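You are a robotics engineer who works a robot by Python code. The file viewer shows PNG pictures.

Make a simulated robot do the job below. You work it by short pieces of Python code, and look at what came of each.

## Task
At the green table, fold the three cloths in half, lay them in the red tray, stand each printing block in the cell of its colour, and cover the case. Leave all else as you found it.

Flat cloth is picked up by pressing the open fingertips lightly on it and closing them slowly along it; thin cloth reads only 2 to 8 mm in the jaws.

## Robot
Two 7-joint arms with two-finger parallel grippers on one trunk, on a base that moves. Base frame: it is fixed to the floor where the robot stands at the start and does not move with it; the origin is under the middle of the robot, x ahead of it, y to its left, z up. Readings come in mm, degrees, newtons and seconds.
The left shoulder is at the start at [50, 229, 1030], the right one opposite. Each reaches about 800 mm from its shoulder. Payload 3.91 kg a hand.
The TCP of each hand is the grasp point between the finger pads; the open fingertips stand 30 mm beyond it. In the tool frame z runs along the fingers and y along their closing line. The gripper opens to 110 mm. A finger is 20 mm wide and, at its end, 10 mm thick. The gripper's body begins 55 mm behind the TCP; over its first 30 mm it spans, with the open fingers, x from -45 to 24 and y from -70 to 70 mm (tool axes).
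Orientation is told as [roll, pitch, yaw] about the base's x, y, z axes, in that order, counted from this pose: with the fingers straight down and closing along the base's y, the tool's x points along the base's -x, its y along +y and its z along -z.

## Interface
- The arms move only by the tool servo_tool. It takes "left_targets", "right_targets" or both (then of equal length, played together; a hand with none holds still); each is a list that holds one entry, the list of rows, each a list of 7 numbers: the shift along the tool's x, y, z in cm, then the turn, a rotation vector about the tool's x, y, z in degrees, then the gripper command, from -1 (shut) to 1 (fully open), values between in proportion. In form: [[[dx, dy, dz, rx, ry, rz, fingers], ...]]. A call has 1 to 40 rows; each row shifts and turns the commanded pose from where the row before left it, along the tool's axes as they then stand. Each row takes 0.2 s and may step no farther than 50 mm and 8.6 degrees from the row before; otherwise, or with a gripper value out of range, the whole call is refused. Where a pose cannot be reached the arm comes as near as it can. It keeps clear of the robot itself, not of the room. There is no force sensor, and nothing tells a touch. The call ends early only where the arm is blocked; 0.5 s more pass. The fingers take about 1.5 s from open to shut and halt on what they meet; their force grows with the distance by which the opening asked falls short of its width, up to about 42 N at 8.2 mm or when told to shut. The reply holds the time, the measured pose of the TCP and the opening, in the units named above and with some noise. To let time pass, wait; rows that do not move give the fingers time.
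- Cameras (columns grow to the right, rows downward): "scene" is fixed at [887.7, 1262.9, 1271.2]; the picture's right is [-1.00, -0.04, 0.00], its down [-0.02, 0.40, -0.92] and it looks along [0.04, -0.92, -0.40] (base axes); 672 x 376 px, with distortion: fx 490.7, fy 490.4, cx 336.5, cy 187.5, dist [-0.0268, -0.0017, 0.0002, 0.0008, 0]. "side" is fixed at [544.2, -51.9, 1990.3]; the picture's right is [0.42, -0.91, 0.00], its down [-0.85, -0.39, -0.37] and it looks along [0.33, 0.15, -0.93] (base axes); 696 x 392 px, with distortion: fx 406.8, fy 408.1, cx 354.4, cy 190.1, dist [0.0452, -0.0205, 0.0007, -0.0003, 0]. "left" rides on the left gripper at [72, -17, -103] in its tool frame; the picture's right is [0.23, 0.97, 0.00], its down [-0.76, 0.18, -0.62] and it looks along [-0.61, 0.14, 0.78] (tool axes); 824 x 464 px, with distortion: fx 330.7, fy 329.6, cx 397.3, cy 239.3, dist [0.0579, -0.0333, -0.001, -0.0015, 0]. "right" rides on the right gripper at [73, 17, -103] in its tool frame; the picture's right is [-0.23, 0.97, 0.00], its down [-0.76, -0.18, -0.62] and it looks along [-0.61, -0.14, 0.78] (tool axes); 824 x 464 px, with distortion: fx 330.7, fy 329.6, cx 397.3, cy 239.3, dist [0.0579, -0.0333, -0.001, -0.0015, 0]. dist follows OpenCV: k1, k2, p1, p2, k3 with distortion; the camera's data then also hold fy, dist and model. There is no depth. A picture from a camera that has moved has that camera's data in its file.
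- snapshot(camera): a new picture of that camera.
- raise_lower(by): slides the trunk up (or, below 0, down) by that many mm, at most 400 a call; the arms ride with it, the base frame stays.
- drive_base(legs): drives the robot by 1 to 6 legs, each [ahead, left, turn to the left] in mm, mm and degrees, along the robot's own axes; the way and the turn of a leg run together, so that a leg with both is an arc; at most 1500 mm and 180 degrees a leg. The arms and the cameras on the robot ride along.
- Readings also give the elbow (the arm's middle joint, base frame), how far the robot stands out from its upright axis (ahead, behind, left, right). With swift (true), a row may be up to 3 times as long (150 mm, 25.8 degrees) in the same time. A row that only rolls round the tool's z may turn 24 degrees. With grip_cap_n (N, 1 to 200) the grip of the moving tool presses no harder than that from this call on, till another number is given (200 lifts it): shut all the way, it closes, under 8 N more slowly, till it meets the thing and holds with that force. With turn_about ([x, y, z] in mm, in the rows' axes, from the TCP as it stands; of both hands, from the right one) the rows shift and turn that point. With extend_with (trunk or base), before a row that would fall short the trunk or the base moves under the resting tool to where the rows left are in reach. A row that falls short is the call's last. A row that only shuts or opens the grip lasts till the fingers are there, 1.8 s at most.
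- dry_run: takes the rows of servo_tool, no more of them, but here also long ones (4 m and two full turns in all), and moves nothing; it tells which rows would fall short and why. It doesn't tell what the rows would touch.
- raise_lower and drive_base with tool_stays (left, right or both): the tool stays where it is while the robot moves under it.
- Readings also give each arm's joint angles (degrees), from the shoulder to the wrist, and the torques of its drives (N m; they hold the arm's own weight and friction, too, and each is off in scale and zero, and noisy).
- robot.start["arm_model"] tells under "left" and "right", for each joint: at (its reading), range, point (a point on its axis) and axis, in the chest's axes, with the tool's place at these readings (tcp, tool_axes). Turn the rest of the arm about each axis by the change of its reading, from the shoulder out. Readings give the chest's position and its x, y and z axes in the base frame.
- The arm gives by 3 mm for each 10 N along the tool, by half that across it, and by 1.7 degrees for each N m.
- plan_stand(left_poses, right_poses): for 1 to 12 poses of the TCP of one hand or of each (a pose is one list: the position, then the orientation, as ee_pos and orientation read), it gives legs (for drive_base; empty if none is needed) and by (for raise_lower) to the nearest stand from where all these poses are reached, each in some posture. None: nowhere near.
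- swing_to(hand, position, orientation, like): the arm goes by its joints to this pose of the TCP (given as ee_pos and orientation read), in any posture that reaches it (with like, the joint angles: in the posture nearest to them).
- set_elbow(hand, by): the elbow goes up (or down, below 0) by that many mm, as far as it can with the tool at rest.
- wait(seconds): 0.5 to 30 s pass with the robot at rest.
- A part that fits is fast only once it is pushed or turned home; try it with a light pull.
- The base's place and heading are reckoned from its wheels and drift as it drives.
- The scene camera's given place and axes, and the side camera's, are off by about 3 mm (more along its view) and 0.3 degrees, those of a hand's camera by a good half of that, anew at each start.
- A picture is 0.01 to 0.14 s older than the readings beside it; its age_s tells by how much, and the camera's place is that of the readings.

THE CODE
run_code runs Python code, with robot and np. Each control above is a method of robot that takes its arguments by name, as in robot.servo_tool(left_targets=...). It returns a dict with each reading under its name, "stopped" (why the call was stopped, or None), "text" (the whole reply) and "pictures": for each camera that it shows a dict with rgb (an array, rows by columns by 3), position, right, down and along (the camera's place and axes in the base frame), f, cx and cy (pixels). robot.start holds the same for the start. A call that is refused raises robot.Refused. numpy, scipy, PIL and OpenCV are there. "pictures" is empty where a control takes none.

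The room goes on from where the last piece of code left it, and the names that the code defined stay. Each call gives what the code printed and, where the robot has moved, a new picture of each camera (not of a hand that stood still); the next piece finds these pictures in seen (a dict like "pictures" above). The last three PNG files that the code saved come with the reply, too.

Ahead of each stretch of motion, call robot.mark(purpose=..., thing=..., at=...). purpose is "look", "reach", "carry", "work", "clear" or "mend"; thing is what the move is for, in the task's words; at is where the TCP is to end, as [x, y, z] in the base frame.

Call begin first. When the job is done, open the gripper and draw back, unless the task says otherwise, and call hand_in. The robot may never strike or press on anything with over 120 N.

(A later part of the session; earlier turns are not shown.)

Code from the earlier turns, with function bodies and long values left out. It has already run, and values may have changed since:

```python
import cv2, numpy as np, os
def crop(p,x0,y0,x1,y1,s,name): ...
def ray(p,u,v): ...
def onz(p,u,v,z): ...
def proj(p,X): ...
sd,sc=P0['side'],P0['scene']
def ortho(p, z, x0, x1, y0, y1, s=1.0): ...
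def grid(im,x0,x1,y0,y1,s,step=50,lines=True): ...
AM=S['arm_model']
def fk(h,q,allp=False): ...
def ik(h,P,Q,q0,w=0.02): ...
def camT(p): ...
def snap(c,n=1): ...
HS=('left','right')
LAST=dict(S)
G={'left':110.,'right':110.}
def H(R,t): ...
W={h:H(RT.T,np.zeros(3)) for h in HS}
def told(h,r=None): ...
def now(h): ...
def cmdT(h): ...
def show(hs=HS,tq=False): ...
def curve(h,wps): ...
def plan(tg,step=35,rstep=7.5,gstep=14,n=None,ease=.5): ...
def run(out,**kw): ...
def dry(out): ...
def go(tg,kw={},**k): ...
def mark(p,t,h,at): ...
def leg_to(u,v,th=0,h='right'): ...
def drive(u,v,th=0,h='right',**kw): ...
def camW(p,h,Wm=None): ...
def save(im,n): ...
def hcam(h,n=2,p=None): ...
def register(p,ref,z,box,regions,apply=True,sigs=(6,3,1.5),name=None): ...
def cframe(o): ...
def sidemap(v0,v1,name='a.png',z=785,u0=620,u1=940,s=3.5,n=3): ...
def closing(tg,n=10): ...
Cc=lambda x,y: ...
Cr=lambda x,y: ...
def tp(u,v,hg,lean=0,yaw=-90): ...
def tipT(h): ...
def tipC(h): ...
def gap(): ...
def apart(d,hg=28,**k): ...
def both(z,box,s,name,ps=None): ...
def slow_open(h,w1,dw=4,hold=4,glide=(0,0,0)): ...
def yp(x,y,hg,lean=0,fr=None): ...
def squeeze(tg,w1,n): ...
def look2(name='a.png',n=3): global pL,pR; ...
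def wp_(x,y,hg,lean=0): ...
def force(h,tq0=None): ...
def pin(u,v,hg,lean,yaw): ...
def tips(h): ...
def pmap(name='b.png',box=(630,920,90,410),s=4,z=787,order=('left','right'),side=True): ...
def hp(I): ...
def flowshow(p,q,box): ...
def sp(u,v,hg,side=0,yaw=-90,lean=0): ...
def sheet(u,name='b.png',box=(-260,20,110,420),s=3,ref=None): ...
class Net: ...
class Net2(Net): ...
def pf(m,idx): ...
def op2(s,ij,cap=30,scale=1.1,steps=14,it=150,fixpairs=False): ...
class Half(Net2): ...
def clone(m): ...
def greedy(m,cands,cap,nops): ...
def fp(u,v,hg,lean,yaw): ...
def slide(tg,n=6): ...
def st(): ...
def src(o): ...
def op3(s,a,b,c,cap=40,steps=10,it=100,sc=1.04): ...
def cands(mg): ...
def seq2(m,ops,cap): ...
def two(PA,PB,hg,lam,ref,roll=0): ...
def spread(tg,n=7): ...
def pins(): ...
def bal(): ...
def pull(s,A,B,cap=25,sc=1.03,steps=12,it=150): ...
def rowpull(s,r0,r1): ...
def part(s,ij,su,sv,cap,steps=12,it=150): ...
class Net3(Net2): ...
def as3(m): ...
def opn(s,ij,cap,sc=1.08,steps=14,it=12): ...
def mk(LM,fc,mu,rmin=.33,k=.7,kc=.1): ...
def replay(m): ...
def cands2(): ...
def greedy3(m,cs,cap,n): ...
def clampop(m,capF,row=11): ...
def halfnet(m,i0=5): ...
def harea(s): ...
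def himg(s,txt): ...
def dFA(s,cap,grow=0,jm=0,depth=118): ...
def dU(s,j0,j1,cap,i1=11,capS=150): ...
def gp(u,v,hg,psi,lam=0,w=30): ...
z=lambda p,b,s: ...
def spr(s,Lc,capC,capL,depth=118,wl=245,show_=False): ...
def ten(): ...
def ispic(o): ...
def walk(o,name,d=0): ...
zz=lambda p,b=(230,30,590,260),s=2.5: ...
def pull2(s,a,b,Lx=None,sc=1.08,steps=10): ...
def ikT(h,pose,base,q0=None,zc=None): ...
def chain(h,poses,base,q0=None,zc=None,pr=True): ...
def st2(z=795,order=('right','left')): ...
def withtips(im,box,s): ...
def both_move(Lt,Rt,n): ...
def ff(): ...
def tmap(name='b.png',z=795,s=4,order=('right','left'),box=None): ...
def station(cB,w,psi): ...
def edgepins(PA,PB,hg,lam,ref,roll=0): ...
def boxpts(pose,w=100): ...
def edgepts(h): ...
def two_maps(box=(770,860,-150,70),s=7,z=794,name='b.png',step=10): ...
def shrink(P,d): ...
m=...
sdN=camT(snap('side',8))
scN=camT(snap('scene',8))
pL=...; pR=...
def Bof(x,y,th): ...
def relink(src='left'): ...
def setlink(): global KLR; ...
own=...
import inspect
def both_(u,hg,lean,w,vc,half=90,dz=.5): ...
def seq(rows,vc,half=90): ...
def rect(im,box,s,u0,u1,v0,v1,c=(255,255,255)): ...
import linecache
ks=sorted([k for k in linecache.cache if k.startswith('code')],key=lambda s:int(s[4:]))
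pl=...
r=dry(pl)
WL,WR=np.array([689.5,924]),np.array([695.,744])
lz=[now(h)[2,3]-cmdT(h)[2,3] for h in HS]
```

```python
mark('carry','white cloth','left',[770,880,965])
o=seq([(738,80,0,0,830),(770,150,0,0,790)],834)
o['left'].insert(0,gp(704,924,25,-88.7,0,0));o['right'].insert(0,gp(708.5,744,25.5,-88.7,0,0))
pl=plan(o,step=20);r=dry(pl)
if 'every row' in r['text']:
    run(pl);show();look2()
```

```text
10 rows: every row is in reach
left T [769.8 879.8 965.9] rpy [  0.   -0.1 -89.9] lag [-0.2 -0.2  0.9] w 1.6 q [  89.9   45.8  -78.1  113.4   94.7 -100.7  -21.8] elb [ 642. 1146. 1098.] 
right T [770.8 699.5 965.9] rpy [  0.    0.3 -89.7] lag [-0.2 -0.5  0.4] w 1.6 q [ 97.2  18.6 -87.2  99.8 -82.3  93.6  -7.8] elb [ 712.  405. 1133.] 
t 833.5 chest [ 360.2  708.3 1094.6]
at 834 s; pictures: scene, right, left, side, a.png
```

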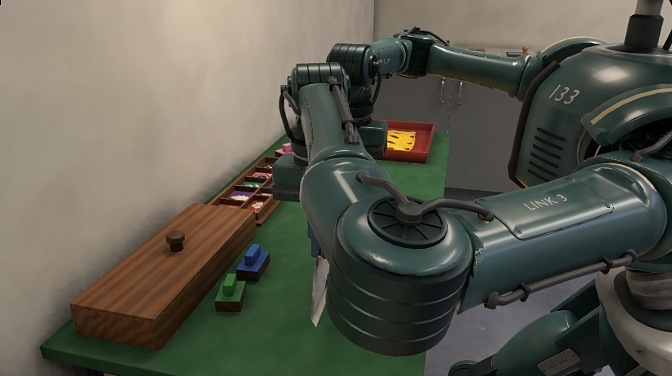

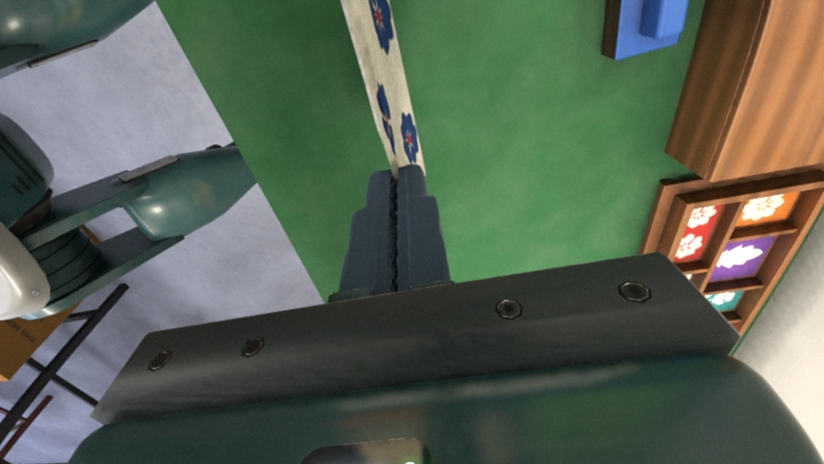

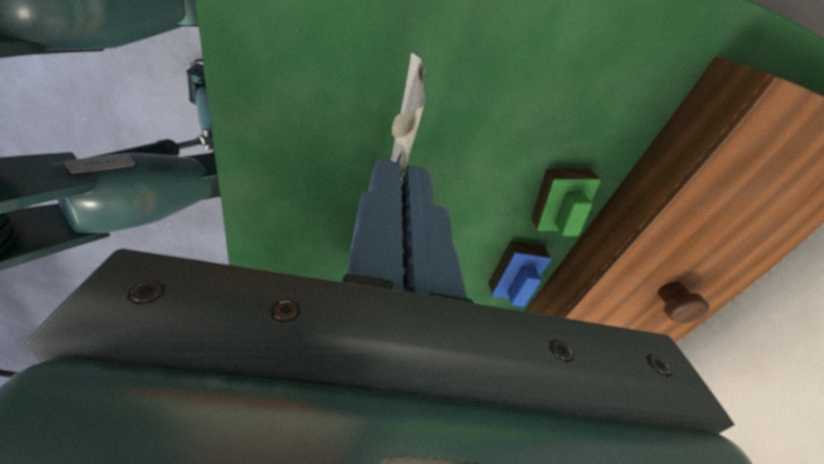

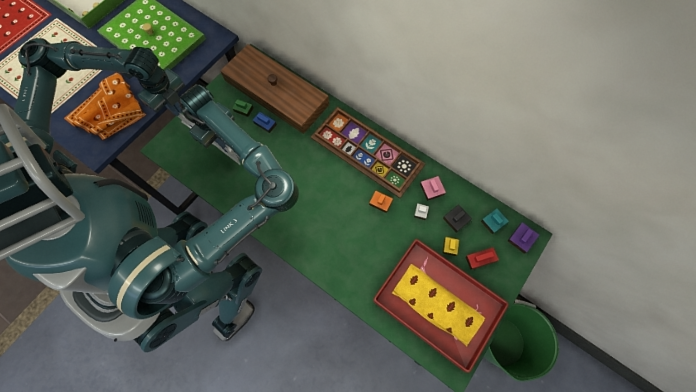

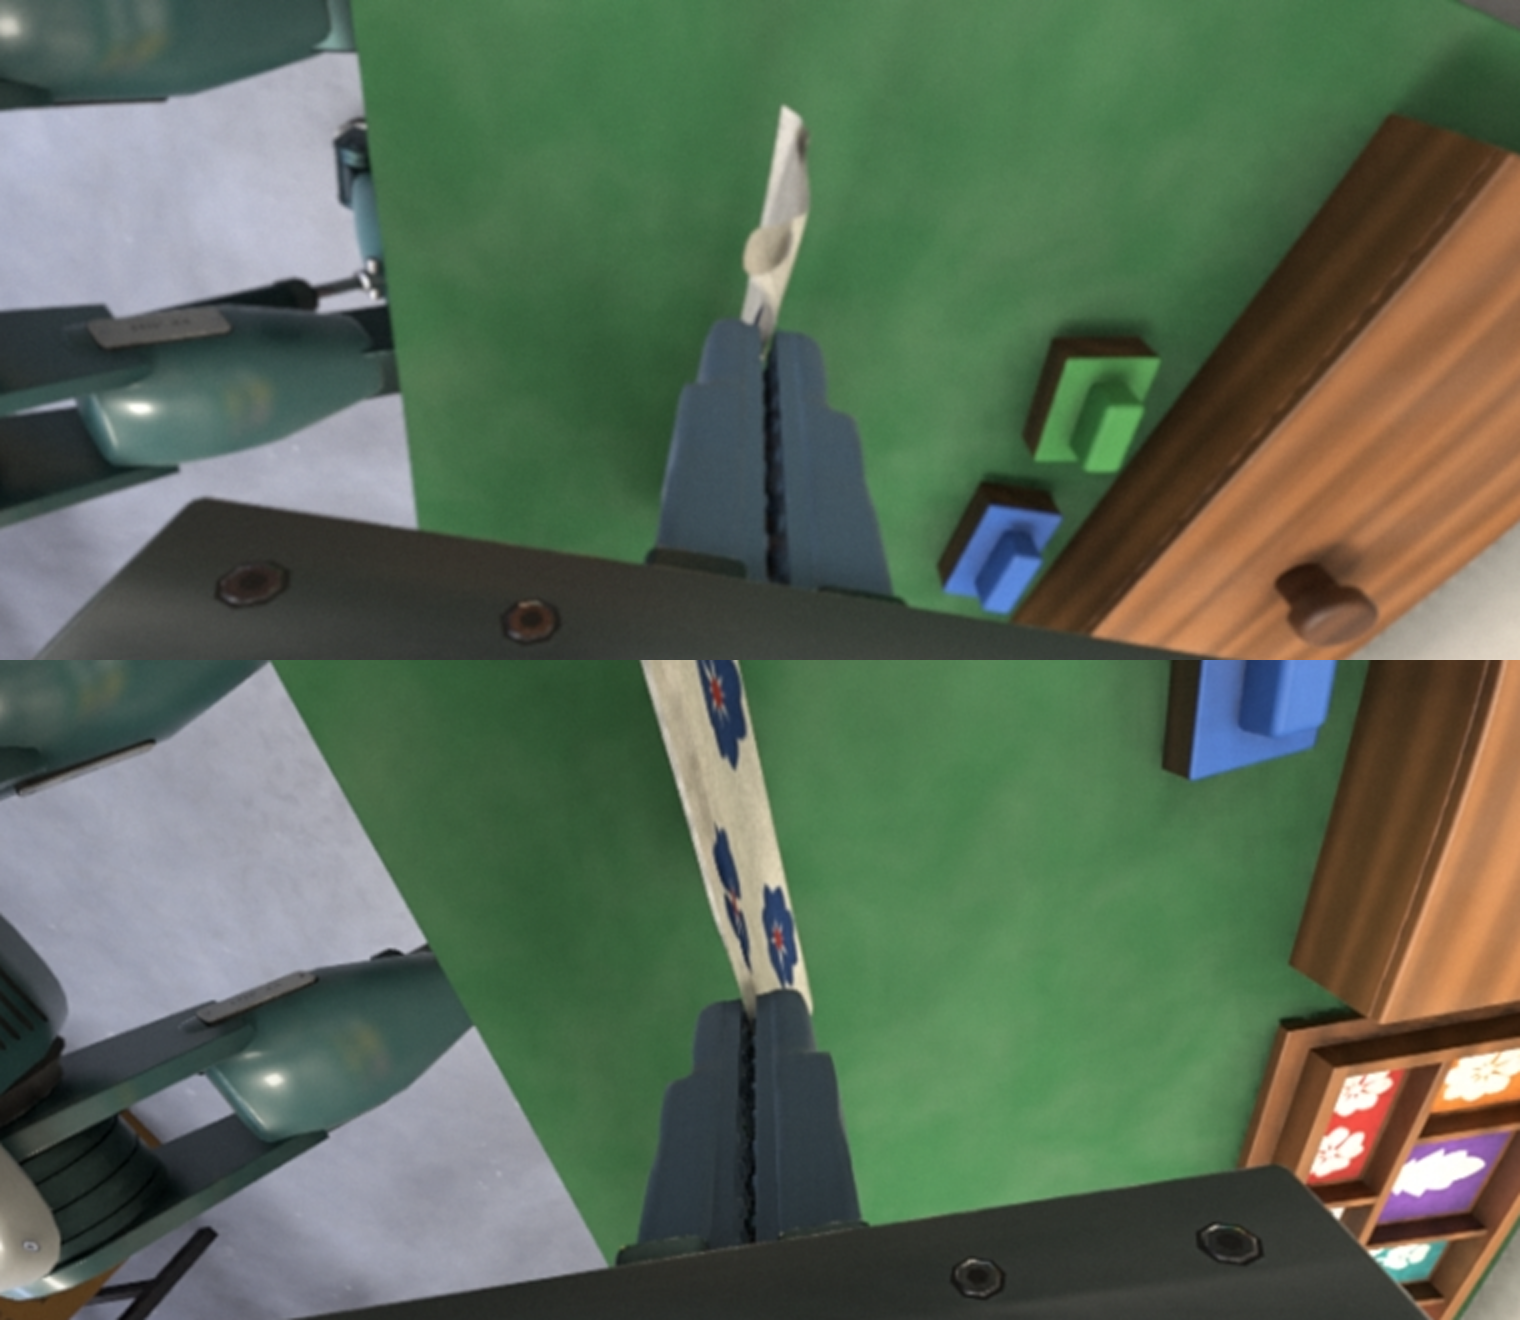

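```python
KEEP={}
KEEP['w_L']=camW(pL,'left');KEEP['w_R']=camW(pR,'right')
mark('carry','white cloth','left',[770,170,965])
r=drive(360,0,0,h='left');relink('left');show();look2()
box=(640,1140,-240,300)
a=grid(ortho(camW(pL,'left'),817,*box,1.7),*box,1.7,50);b=grid(ortho(camW(pR,'right'),817,*box,1.7),*box,1.7,50)
save(np.hstack([rect(i,box,1.7,677,899,-212,98) for i in(a,b)]),'b.png')
```

```text
leg [  -1.3 -708.    -0. ] -> [364.1 -14.3   0.8]
left T [771.  163.  965.9] rpy [  0.   -0.2 -89.1] lag [0. 0. 0.] w 1.6 q [  89.8   45.8  -78.1  113.3   94.7 -100.7  -21.9] elb [ 639.  428. 1098.] 
right T [773.8 -17.1 965.7] rpy [  0.    0.3 -89. ] lag [0. 0. 0.] w 1.6 q [ 97.2  18.5 -87.2  99.8 -82.3  93.6  -7.7] elb [ 720. -313. 1133.] 
t 841.1 chest [ 363.   -13.9 1094.3]
at 842 s; pictures: scene, right, left, side, a.png, b.png
```

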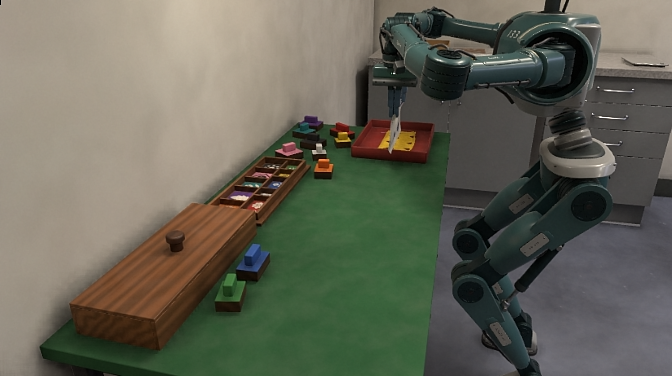

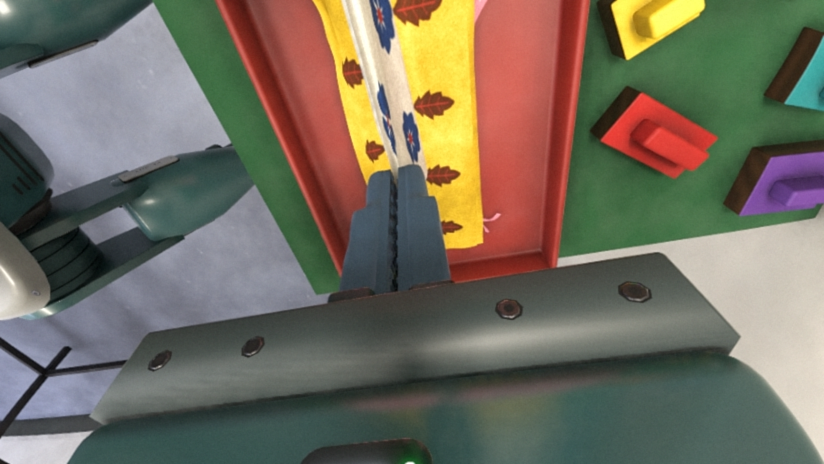

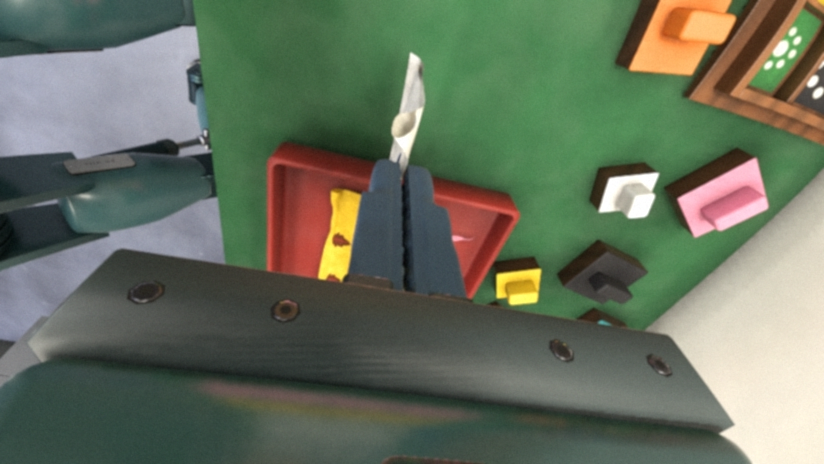

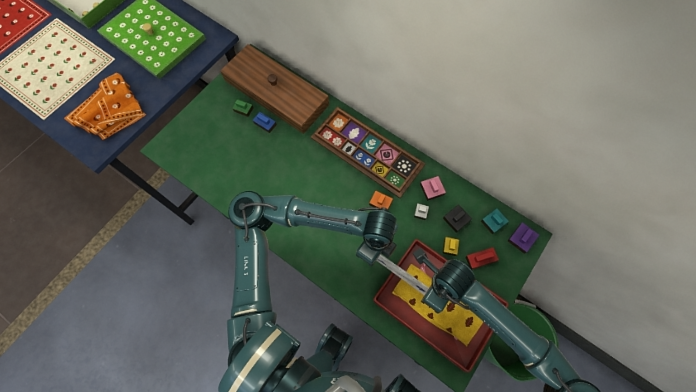

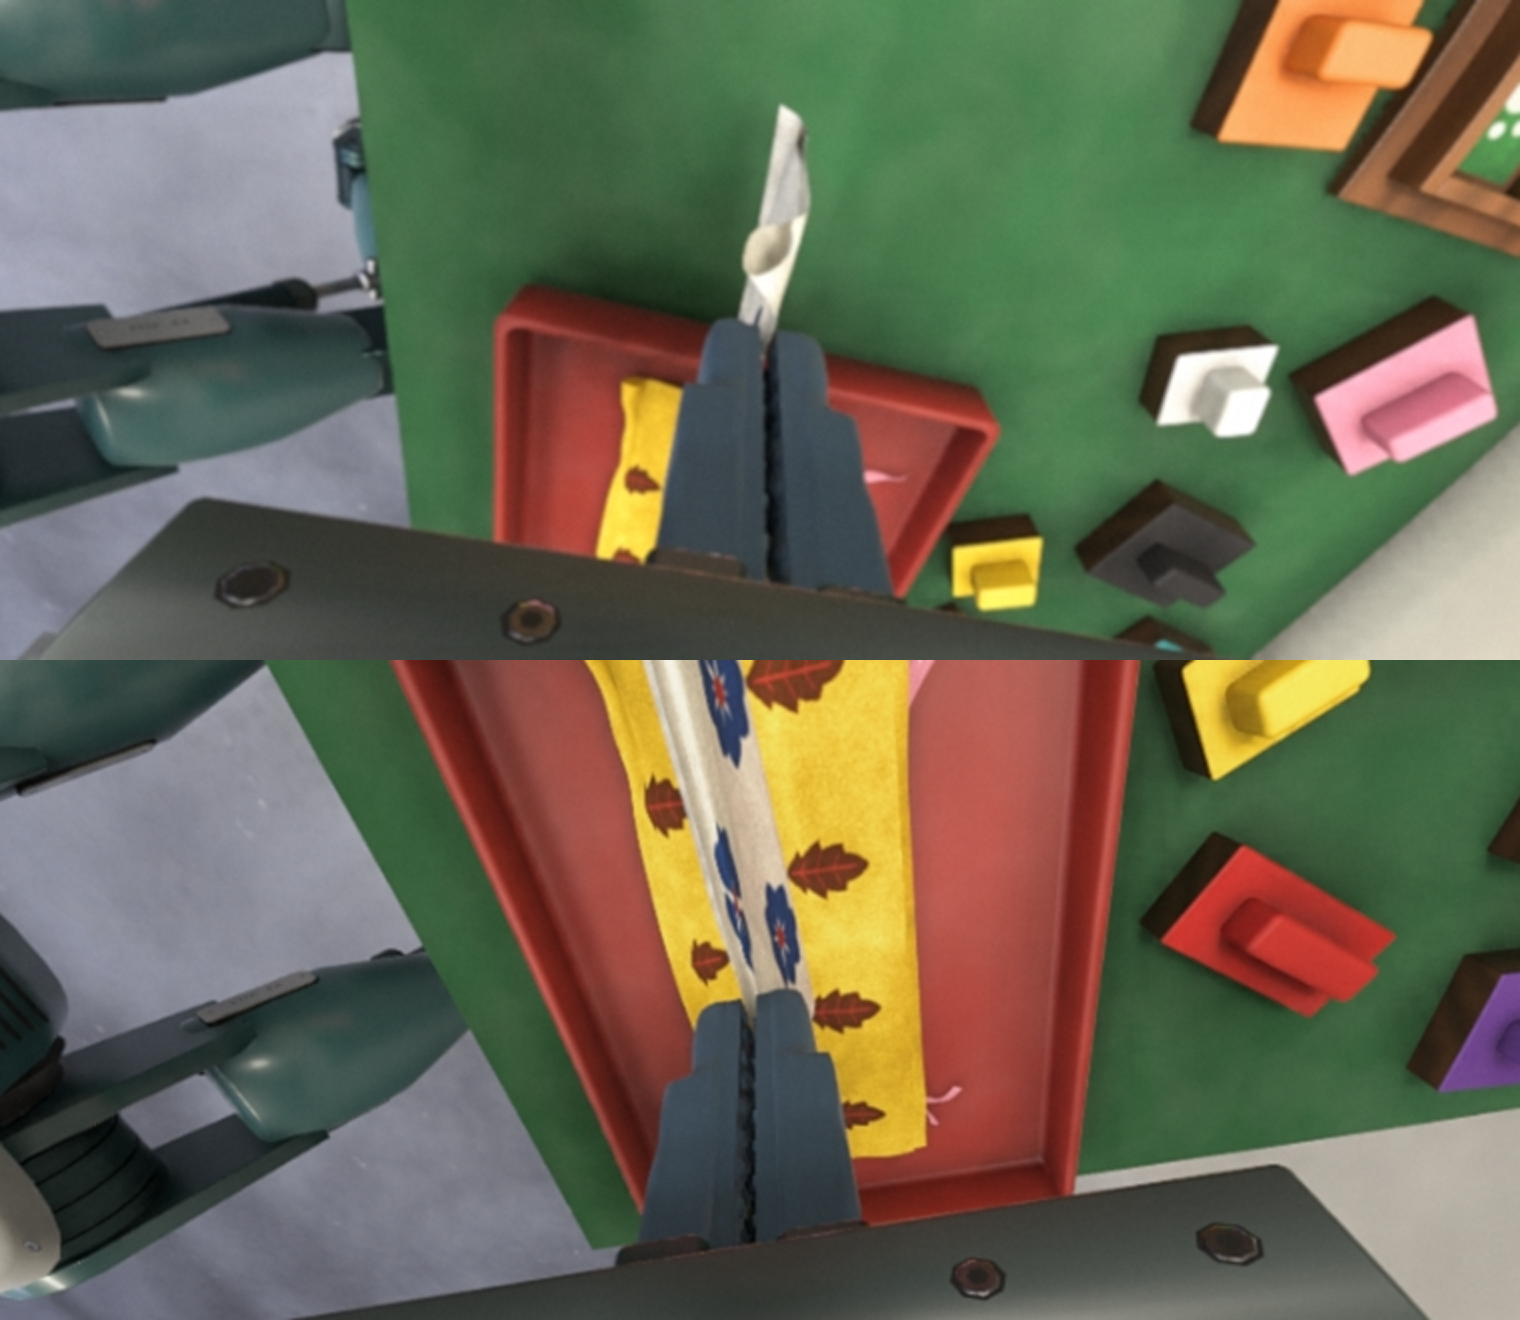

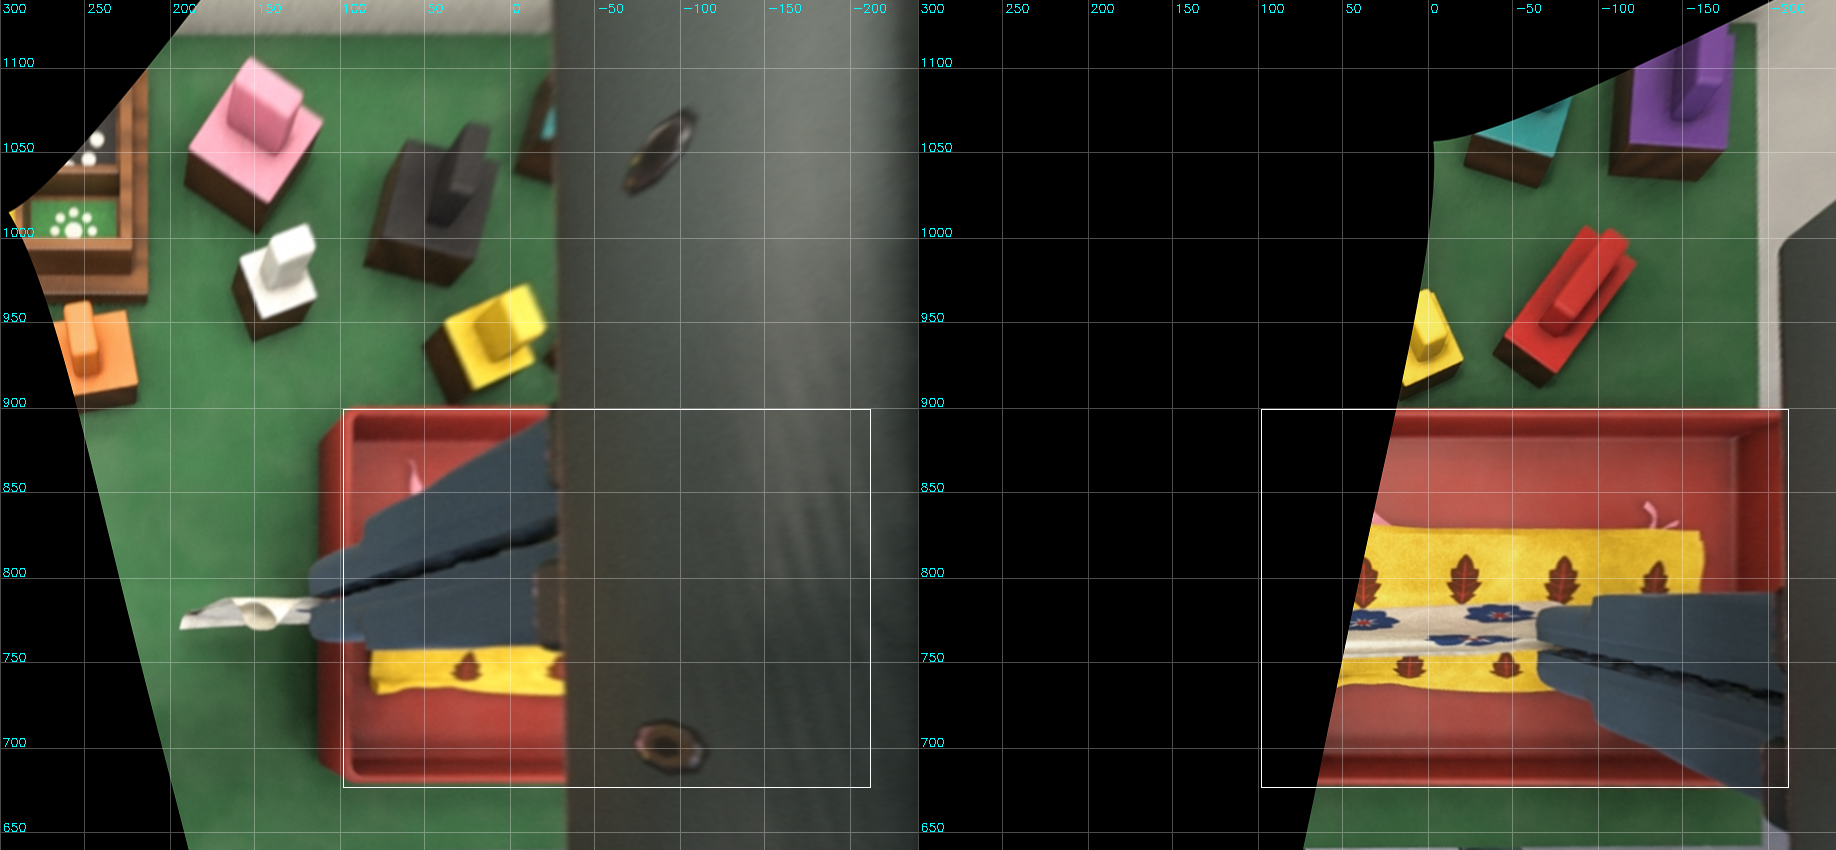

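```python
for h in HS: W[h]=H(np.eye(3),np.array([-1,-2,0]))@W[h]
KEEP['t_L']=camW(pL,'left');KEEP['t_R']=camW(pR,'right')
mark('carry','white cloth','left',[745,33,834])
rowsW=[(825,150,0,0,10),(864,136,0,0,-52),(868,119,0,0,-57),(864,104,3,0,-57),(842,89,10,0,-57),(799,55,20,0,-57),(757,22,26,0,-57)]
pl=plan(seq(rowsW,-57),step=18);r=dry(pl)
if 'every row' in r['text']:
    run(pl);show();look2();tmap('b.png',z=799,s=3.5,box=(660,920,-230,120))
```

```text
21 rows: every row is in reach
left T [743.9  32.9 833.4] rpy [ 26.    0.  -90.2] lag [ 0.1 -0.1 -0.6] w 1.6 q [ 79.3  24.9 -98.6 124.1  49.  -89.5  10.9] elb [ 692.  330. 1037.] 
right T [ 745.  -147.7  834.2] rpy [ 25.8  -0.2 -89.8] lag [ 0.2 -0.7 -0.2] w 1.6 q [  82.7   45.1 -103.1  133.7 -132.4   82.5    5.7] elb [ 654. -443. 1060.] 
t 847.2 chest [ 362.   -15.8 1093.8]
at 849 s; pictures: scene, right, left, side, a.png, b.png
```

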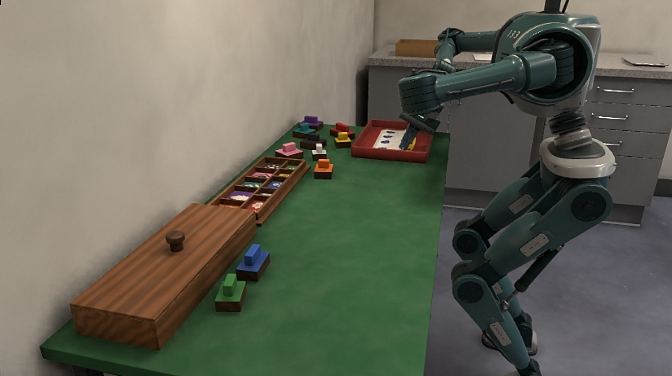

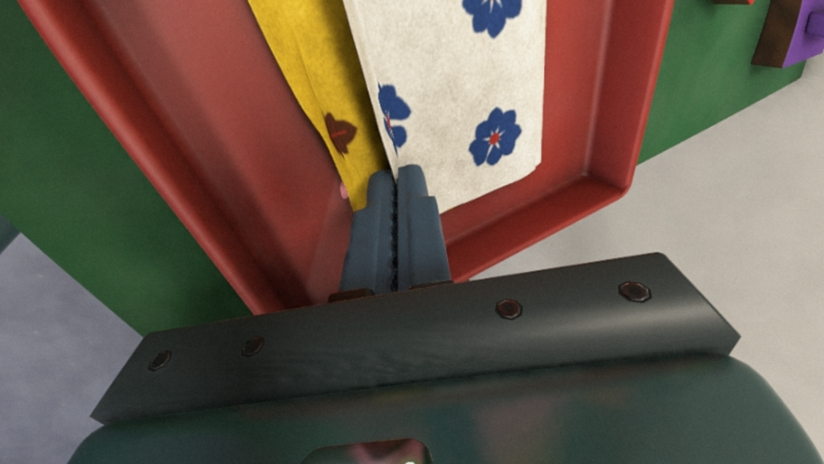

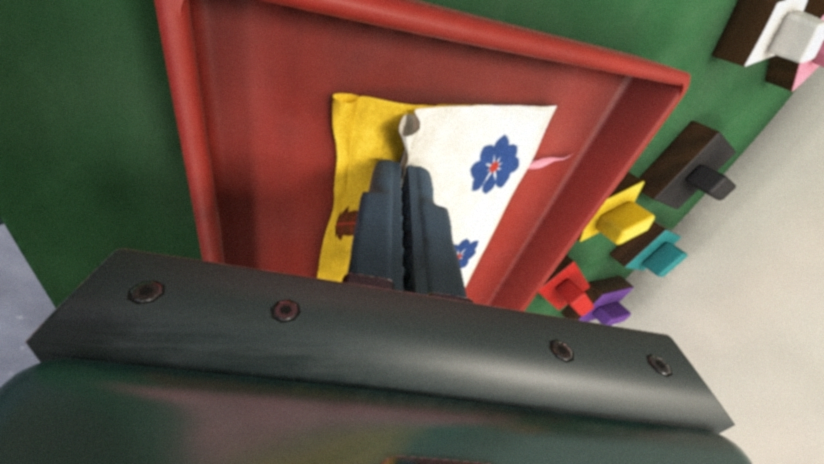

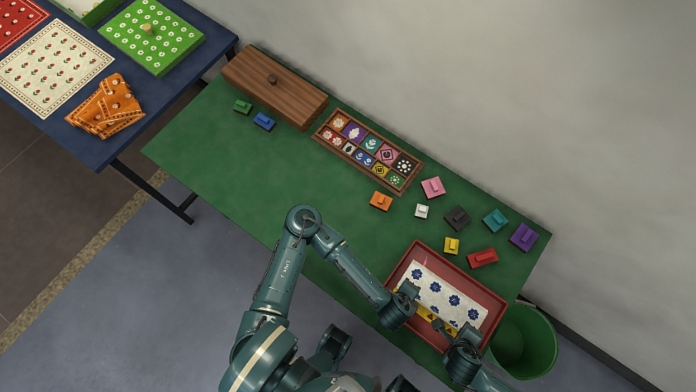

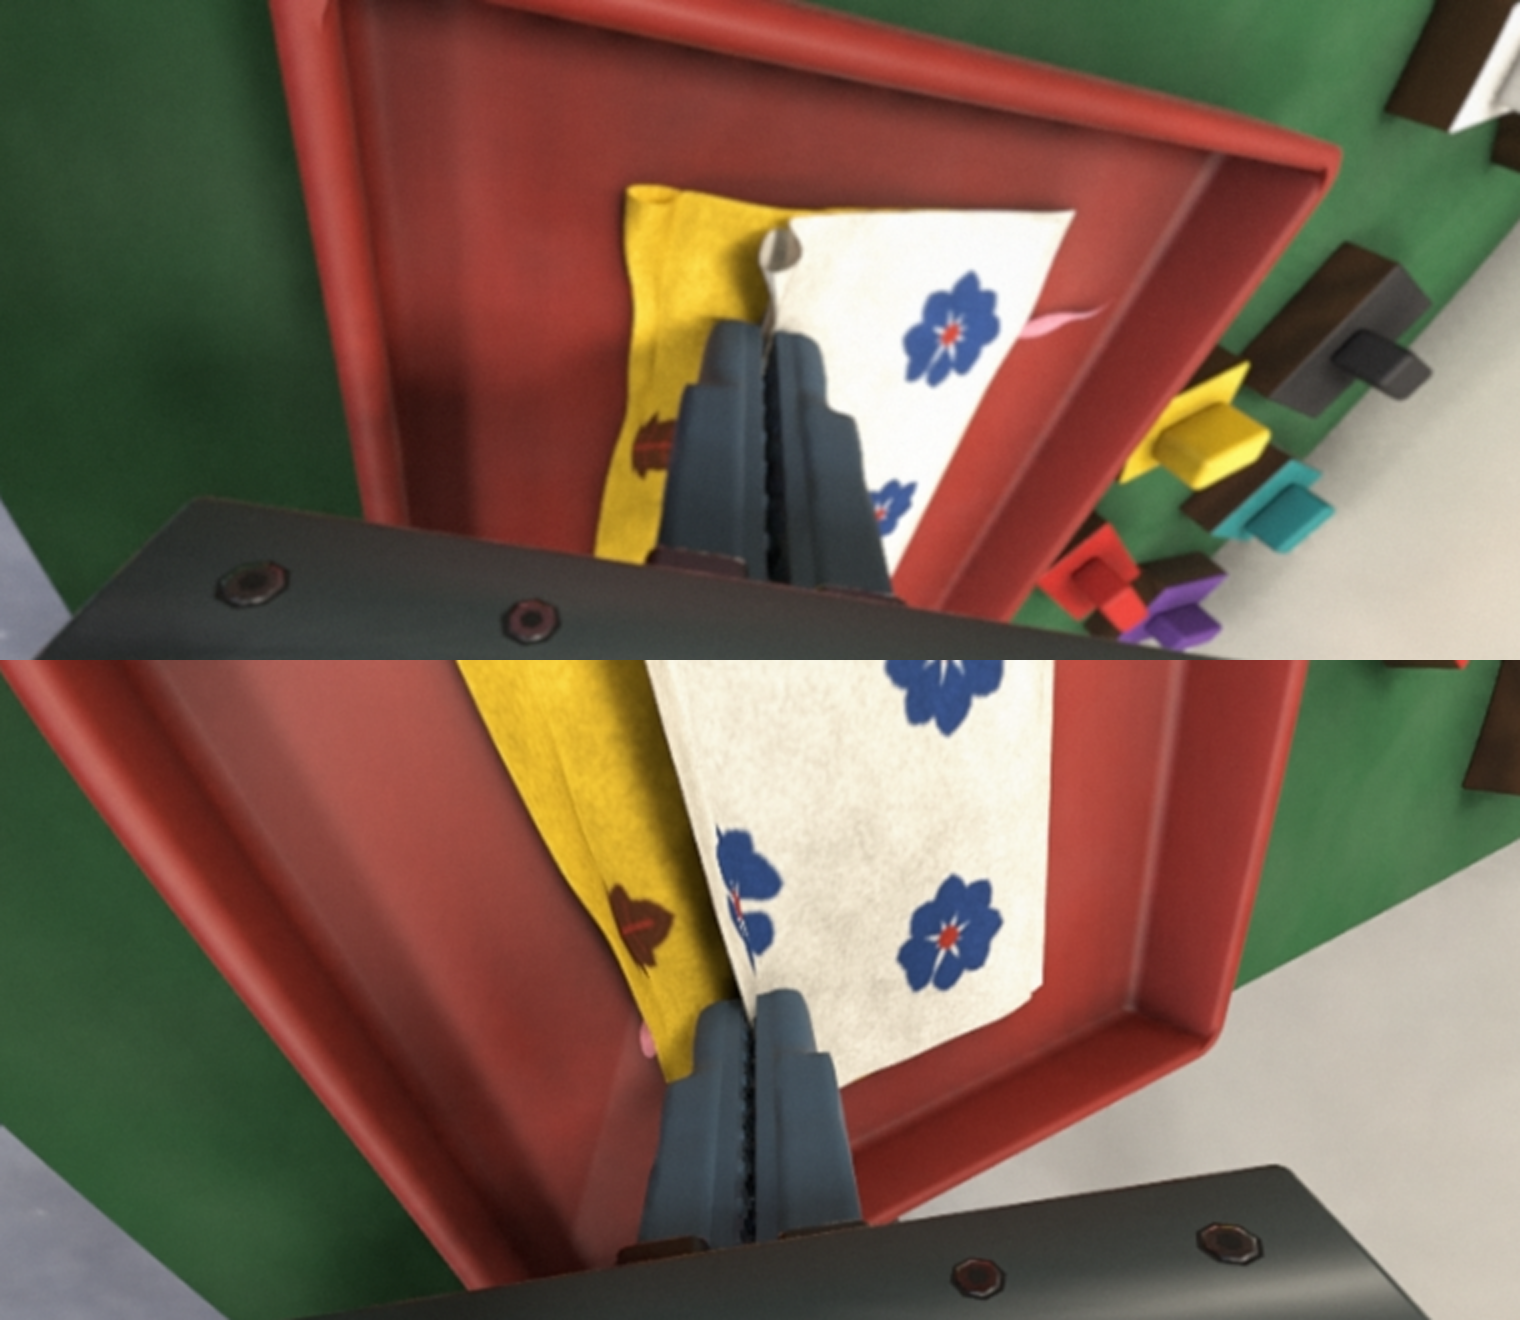

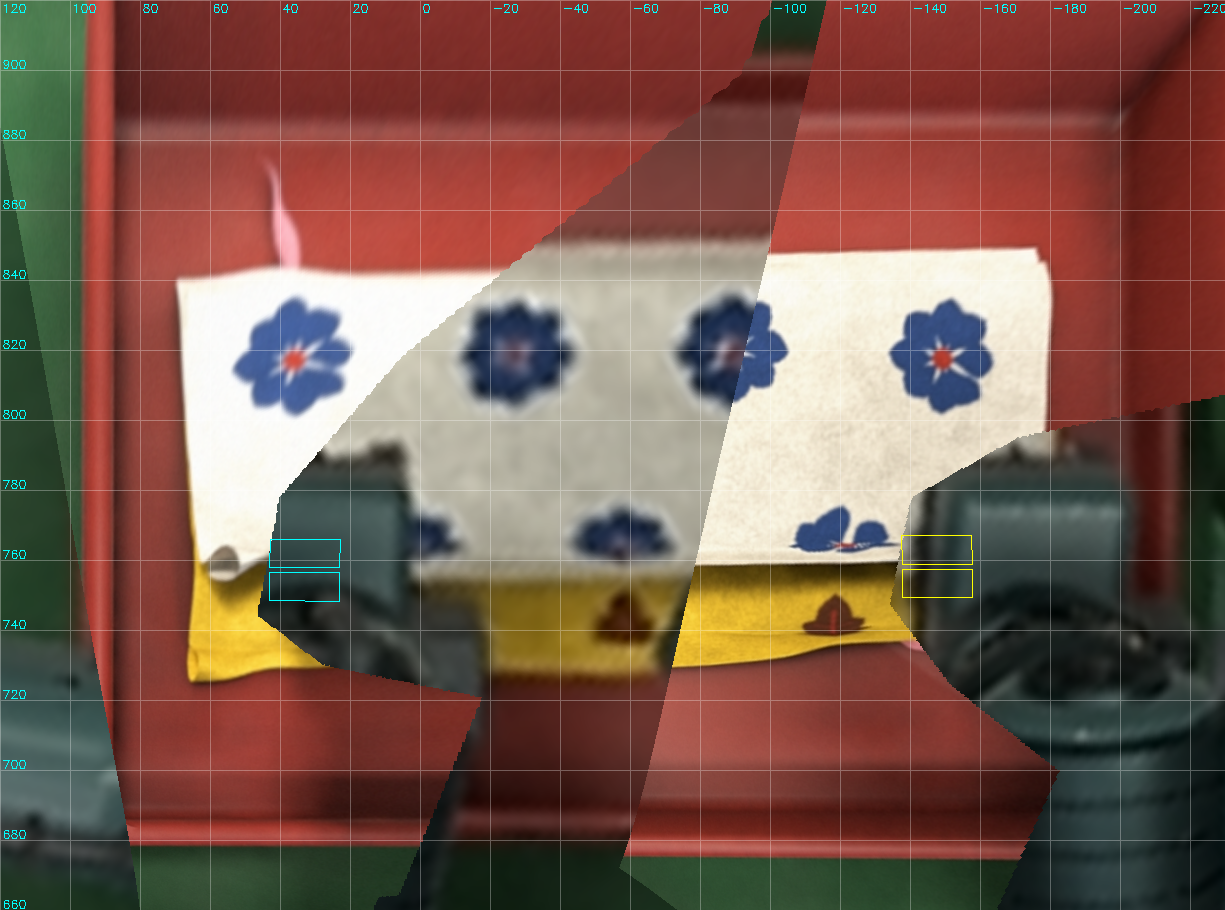

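```python
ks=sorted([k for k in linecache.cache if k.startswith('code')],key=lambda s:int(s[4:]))
print(ks[-3:]);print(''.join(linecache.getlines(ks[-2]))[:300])
show();print(G)
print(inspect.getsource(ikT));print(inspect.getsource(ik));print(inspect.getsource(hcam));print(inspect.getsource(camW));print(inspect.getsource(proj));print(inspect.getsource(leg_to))
```

```text
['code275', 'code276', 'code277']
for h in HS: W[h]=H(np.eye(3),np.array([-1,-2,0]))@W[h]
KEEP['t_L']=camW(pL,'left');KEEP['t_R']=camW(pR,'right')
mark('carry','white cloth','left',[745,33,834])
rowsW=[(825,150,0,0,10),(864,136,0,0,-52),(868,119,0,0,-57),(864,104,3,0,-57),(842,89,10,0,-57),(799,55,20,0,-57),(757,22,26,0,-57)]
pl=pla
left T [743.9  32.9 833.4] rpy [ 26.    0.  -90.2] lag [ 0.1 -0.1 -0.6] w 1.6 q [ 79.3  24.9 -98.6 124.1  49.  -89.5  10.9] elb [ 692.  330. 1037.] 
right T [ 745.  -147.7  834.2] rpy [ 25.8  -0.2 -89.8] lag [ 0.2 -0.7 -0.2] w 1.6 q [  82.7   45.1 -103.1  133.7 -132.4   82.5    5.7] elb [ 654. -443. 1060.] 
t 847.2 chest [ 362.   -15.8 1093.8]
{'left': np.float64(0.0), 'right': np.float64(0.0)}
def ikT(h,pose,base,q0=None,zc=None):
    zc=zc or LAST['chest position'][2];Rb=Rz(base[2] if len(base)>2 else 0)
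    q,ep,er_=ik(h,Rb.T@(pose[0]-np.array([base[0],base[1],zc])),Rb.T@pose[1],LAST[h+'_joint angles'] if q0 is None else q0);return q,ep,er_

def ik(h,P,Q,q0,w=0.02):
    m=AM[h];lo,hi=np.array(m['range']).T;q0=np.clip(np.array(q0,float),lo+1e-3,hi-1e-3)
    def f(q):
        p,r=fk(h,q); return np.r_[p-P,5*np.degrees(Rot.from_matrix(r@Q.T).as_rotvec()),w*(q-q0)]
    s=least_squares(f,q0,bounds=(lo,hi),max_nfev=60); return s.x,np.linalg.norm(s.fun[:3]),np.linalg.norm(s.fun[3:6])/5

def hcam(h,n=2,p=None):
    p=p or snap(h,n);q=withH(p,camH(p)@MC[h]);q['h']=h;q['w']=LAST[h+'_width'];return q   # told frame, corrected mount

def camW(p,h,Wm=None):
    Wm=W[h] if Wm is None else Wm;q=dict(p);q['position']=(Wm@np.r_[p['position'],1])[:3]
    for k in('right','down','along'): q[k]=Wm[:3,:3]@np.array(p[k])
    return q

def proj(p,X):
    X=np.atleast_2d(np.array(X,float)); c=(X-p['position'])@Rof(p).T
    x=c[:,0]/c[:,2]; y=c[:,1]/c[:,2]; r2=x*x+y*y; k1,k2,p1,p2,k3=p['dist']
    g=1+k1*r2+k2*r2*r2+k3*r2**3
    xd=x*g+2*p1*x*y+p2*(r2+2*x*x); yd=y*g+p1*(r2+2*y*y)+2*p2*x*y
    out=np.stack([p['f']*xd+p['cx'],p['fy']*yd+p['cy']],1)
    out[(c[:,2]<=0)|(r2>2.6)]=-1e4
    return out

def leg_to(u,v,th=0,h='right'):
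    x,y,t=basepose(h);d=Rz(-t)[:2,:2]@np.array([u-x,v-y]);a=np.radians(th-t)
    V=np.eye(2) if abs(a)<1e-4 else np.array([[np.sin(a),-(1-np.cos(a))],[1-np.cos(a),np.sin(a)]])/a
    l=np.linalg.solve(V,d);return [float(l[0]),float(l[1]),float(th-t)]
at 849 s; pictures: none, as the robot has not moved
```

```python
m=AM['right'];print({k:np.round(np.array(v),1).tolist() for k,v in m.items()})
print([k for k in LAST]);print({k:LAST[k] for k in LAST if 'stand' in k or 'out' in k})
# gripper body corners on the plane x=24 (tool)
for h,p,pts in (('left',pL,[(122,249),(668,335),(27,345),(732,431)]),('right',pR,[(148,333),(660,253),(91,416),(740,338)])):
    Ti=np.linalg.inv(told(h));o=(Ti@np.r_[p['position'],1])[:3]
    for a,b in pts:
        d=Ti[:3,:3]@np.array(ray(p,a,b)).ravel();print(h,(a,b),(o+d*(24-o[0])/d[0]).round(1))
sc=camT(snap('scene',4));sd=camT(snap('side',4))
def onv(p,a,b,v):
    d=np.array(ray(p,a,b)).ravel();return p['position']+d*(v-p['position'][1])/d[1]
for nm,a,b,v in (('Lknee front',452,283,110),('Lthigh top',500,243,110),('Lthigh top2',545,200,110),('Lhip',588,205,150),('pelvis front',541,150,-15),('pelvis back',616,160,-15),('Rknee front',453,243,-140),('Rthigh',520,185,-140),('chest front',497,60,-15),('Lfoot',520,370,110)):
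    print(nm,onv(sc,a,b,v).round(0))
crop(sc,400,0,672,376,4,'a.png')
```

```text
Traceback (most recent call last):
  File "code278", line 1, in <module>
    m=AM['right'];print({k:np.round(np.array(v),1).tolist() for k,v in m.items()})
                           ~~~~~~~~^^^^^^^^^^^^^^^
numpy._core._exceptions._UFuncOutputCastingError: Cannot cast ufunc 'multiply' output from dtype('float64') to dtype('bool') with casting rule 'same_kind'
at 849 s; pictures: none, as the robot has not moved
```

```python
m=AM['right'];print(m)
print([k for k in LAST]);print({k:LAST[k] for k in LAST if 'stand' in k or 'out' in k})
for h,p,pts in (('left',pL,[(122,249),(668,335),(27,345),(732,431)]),('right',pR,[(148,333),(660,253),(91,416),(740,338)])):
    Ti=np.linalg.inv(told(h));o=(Ti@np.r_[p['position'],1])[:3]
    for a,b in pts:
        d=Ti[:3,:3]@np.array(ray(p,a,b)).ravel();print(h,(a,b),(o+d*(24-o[0])/d[0]).round(1))
sc=camT(snap('scene',4));sd=camT(snap('side',4))
def onv(p,a,b,v):
    d=np.array(ray(p,a,b)).ravel();return p['position']+d*(v-p['position'][1])/d[1]
for nm,a,b,v in (('Lknee front',452,283,110),('Lthigh top',500,243,110),('Lthigh top2',545,200,110),('Lhip',588,205,150),('pelvis front',541,150,-15),('pelvis back',616,160,-15),('Rknee front',453,243,-140),('Rthigh',520,185,-140),('chest front',497,60,-15),('Lfoot',520,370,110)):
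    print(nm,onv(sc,a,b,v).round(0))
crop(sc,400,0,672,376,4,'a.png')
```

```text
{'at': [88.37, 57.61, -58.51, 123.1, -73.17, 115.51, -110.4], 'range': [[-66.0, 170.0], [-23.0, 147.0], [-147.0, 147.0], [2.0, 144.0], [-164.0, 164.0], [-115.0, 115.0], [-172.0, 172.0]], 'point': [[50.0, -164.6, 0.0], [50.0, -229.0, 0.0], [99.8, -307.5, -1.4], [230.7, -481.6, 5.3], [278.7, -409.8, 51.7], [344.6, -237.7, 139.1], [344.5, -237.8, 84.1]], 'axis': [[0.0, -1.0, 0.0], [-0.0285, 0.0, -0.9996], [0.5354, -0.8445, -0.0153], [-0.4166, -0.2798, 0.865], [0.3231, 0.8438, 0.4285], [-0.9339, 0.3574, 0.0005], [-0.0013, -0.0021, -1.0]], 'slides': [False, False, False, False, False, False, False], 'tcp': [344.3, -238.1, -50.9], 'tool_axes': [[-1.0, 0.0095, 0.0013], [0.0095, 1.0, -0.0021], [-0.0013, -0.0021, -1.0]]}
['stopped', 'text', 'clock', 'left_ee_pos', 'left_orientation', 'left_width', 'left_joint angles', 'left_joint torques', 'left_elbow', 'right_ee_pos', 'right_orientation', 'right_width', 'right_joint angles', 'right_joint torques', 'right_elbow', 'trunk travel left (down, up)', 'robot x, y, heading', 'stands out', 'chest position', 'chest axes', 'arm_model', "left joints allow a turn about the tool's z of", "right joints allow a turn about the tool's z of", 'stopped in row 4 (right hand)', 'stopped in row 3 (left hand)']
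{'stands out': [400.0, 300.0, 400.0, 500.0], "left joints allow a turn about the tool's z of": [220.0, -200.0], "right joints allow a turn about the tool's z of": [210.0, -200.0]}
Traceback (most recent call last):
  File "code279", line 6, in <module>
    d=Ti[:3,:3]@np.array(ray(p,a,b)).ravel();print(h,(a,b),(o+d*(24-o[0])/d[0]).round(1))
      ~~~~~~~~~^~~~~~~~~~~~~~~~~~~~~~~~~~~~~
ValueError: matmul: Input operand 1 has a mismatch in its core dimension 0, with gufunc signature (n?,k),(k,m?)->(n?,m?) (size 6 is different from 3)
at 849 s; pictures: none, as the robot has not moved
```

```python
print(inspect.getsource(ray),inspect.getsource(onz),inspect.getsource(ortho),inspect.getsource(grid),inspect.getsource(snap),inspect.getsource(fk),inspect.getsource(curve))
for h,p,pts in (('left',pL,[(122,249),(668,335),(27,345),(732,431)]),('right',pR,[(148,333),(660,253),(91,416),(740,338)])):
    Ti=np.linalg.inv(told(h));o=(Ti@np.r_[p['position'],1])[:3]
    for a,b in pts:
        d=Ti[:3,:3]@ray(p,a,b)[1];print(h,(a,b),(o+d*(24-o[0])/d[0]).round(1))
sc=camT(snap('scene',4));sd=camT(snap('side',4))
def onv(p,a,b,v):
    d=ray(p,a,b)[1];return p['position']+d*(v-p['position'][1])/d[1]
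for nm,a,b,v in (('Lknee front',452,283,110),('Lthigh top',500,243,110),('Lthigh top2',545,200,110),('Lhip',588,205,150),('pelvis front',541,150,-15),('pelvis back',616,160,-15),('Rknee front',453,243,-140),('Rthigh',520,185,-140),('chest front',497,60,-15),('Lfoot',520,370,110)):
    print(nm,onv(sc,a,b,v).round(0))
crop(sc,400,0,672,376,4,'a.png');print(LAST['trunk travel left (down, up)'])
```

```text
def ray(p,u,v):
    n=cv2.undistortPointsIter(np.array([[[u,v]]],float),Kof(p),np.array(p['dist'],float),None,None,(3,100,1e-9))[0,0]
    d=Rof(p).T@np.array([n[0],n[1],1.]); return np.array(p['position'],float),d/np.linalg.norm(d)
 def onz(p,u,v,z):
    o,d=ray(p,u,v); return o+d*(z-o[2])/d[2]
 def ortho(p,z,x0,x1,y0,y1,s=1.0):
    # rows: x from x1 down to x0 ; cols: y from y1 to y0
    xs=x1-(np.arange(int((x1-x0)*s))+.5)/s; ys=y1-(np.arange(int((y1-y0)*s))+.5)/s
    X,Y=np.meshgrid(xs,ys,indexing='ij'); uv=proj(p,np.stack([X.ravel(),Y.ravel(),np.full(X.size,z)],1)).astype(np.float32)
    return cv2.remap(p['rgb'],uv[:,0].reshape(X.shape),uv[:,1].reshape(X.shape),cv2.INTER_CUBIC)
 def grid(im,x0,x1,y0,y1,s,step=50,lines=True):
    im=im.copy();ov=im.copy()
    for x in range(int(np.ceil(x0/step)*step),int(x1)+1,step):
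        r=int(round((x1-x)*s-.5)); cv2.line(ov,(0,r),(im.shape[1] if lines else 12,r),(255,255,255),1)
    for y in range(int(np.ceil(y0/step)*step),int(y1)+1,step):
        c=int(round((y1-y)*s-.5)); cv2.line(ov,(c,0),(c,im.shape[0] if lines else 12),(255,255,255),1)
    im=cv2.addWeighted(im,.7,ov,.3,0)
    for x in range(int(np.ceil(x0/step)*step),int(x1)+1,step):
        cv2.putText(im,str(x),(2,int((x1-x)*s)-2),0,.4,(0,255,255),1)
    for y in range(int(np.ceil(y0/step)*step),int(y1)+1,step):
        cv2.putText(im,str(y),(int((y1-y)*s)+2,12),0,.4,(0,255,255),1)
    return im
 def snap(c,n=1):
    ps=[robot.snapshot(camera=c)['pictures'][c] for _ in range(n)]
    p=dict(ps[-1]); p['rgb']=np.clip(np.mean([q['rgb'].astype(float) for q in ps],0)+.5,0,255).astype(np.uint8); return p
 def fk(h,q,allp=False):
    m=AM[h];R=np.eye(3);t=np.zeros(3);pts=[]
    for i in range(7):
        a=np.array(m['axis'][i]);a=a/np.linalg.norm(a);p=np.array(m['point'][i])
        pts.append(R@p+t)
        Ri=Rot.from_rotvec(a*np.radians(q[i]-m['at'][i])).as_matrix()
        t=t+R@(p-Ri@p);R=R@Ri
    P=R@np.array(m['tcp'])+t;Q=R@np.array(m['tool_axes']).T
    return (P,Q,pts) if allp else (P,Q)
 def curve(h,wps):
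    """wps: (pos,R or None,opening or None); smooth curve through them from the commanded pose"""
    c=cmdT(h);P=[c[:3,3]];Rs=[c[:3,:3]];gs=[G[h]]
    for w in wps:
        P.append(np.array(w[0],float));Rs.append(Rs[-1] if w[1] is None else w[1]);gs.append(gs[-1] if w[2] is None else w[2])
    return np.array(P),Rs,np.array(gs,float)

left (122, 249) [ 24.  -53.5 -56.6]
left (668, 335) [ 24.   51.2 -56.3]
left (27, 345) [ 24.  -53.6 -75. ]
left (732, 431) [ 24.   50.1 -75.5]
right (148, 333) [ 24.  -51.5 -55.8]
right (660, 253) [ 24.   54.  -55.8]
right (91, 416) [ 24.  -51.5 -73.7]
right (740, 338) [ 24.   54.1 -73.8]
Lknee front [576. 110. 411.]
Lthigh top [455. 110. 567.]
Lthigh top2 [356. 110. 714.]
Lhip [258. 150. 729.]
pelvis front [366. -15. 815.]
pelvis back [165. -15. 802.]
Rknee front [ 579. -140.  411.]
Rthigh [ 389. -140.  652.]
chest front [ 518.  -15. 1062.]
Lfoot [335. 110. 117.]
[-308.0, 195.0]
at 853 s; pictures: a.png
```

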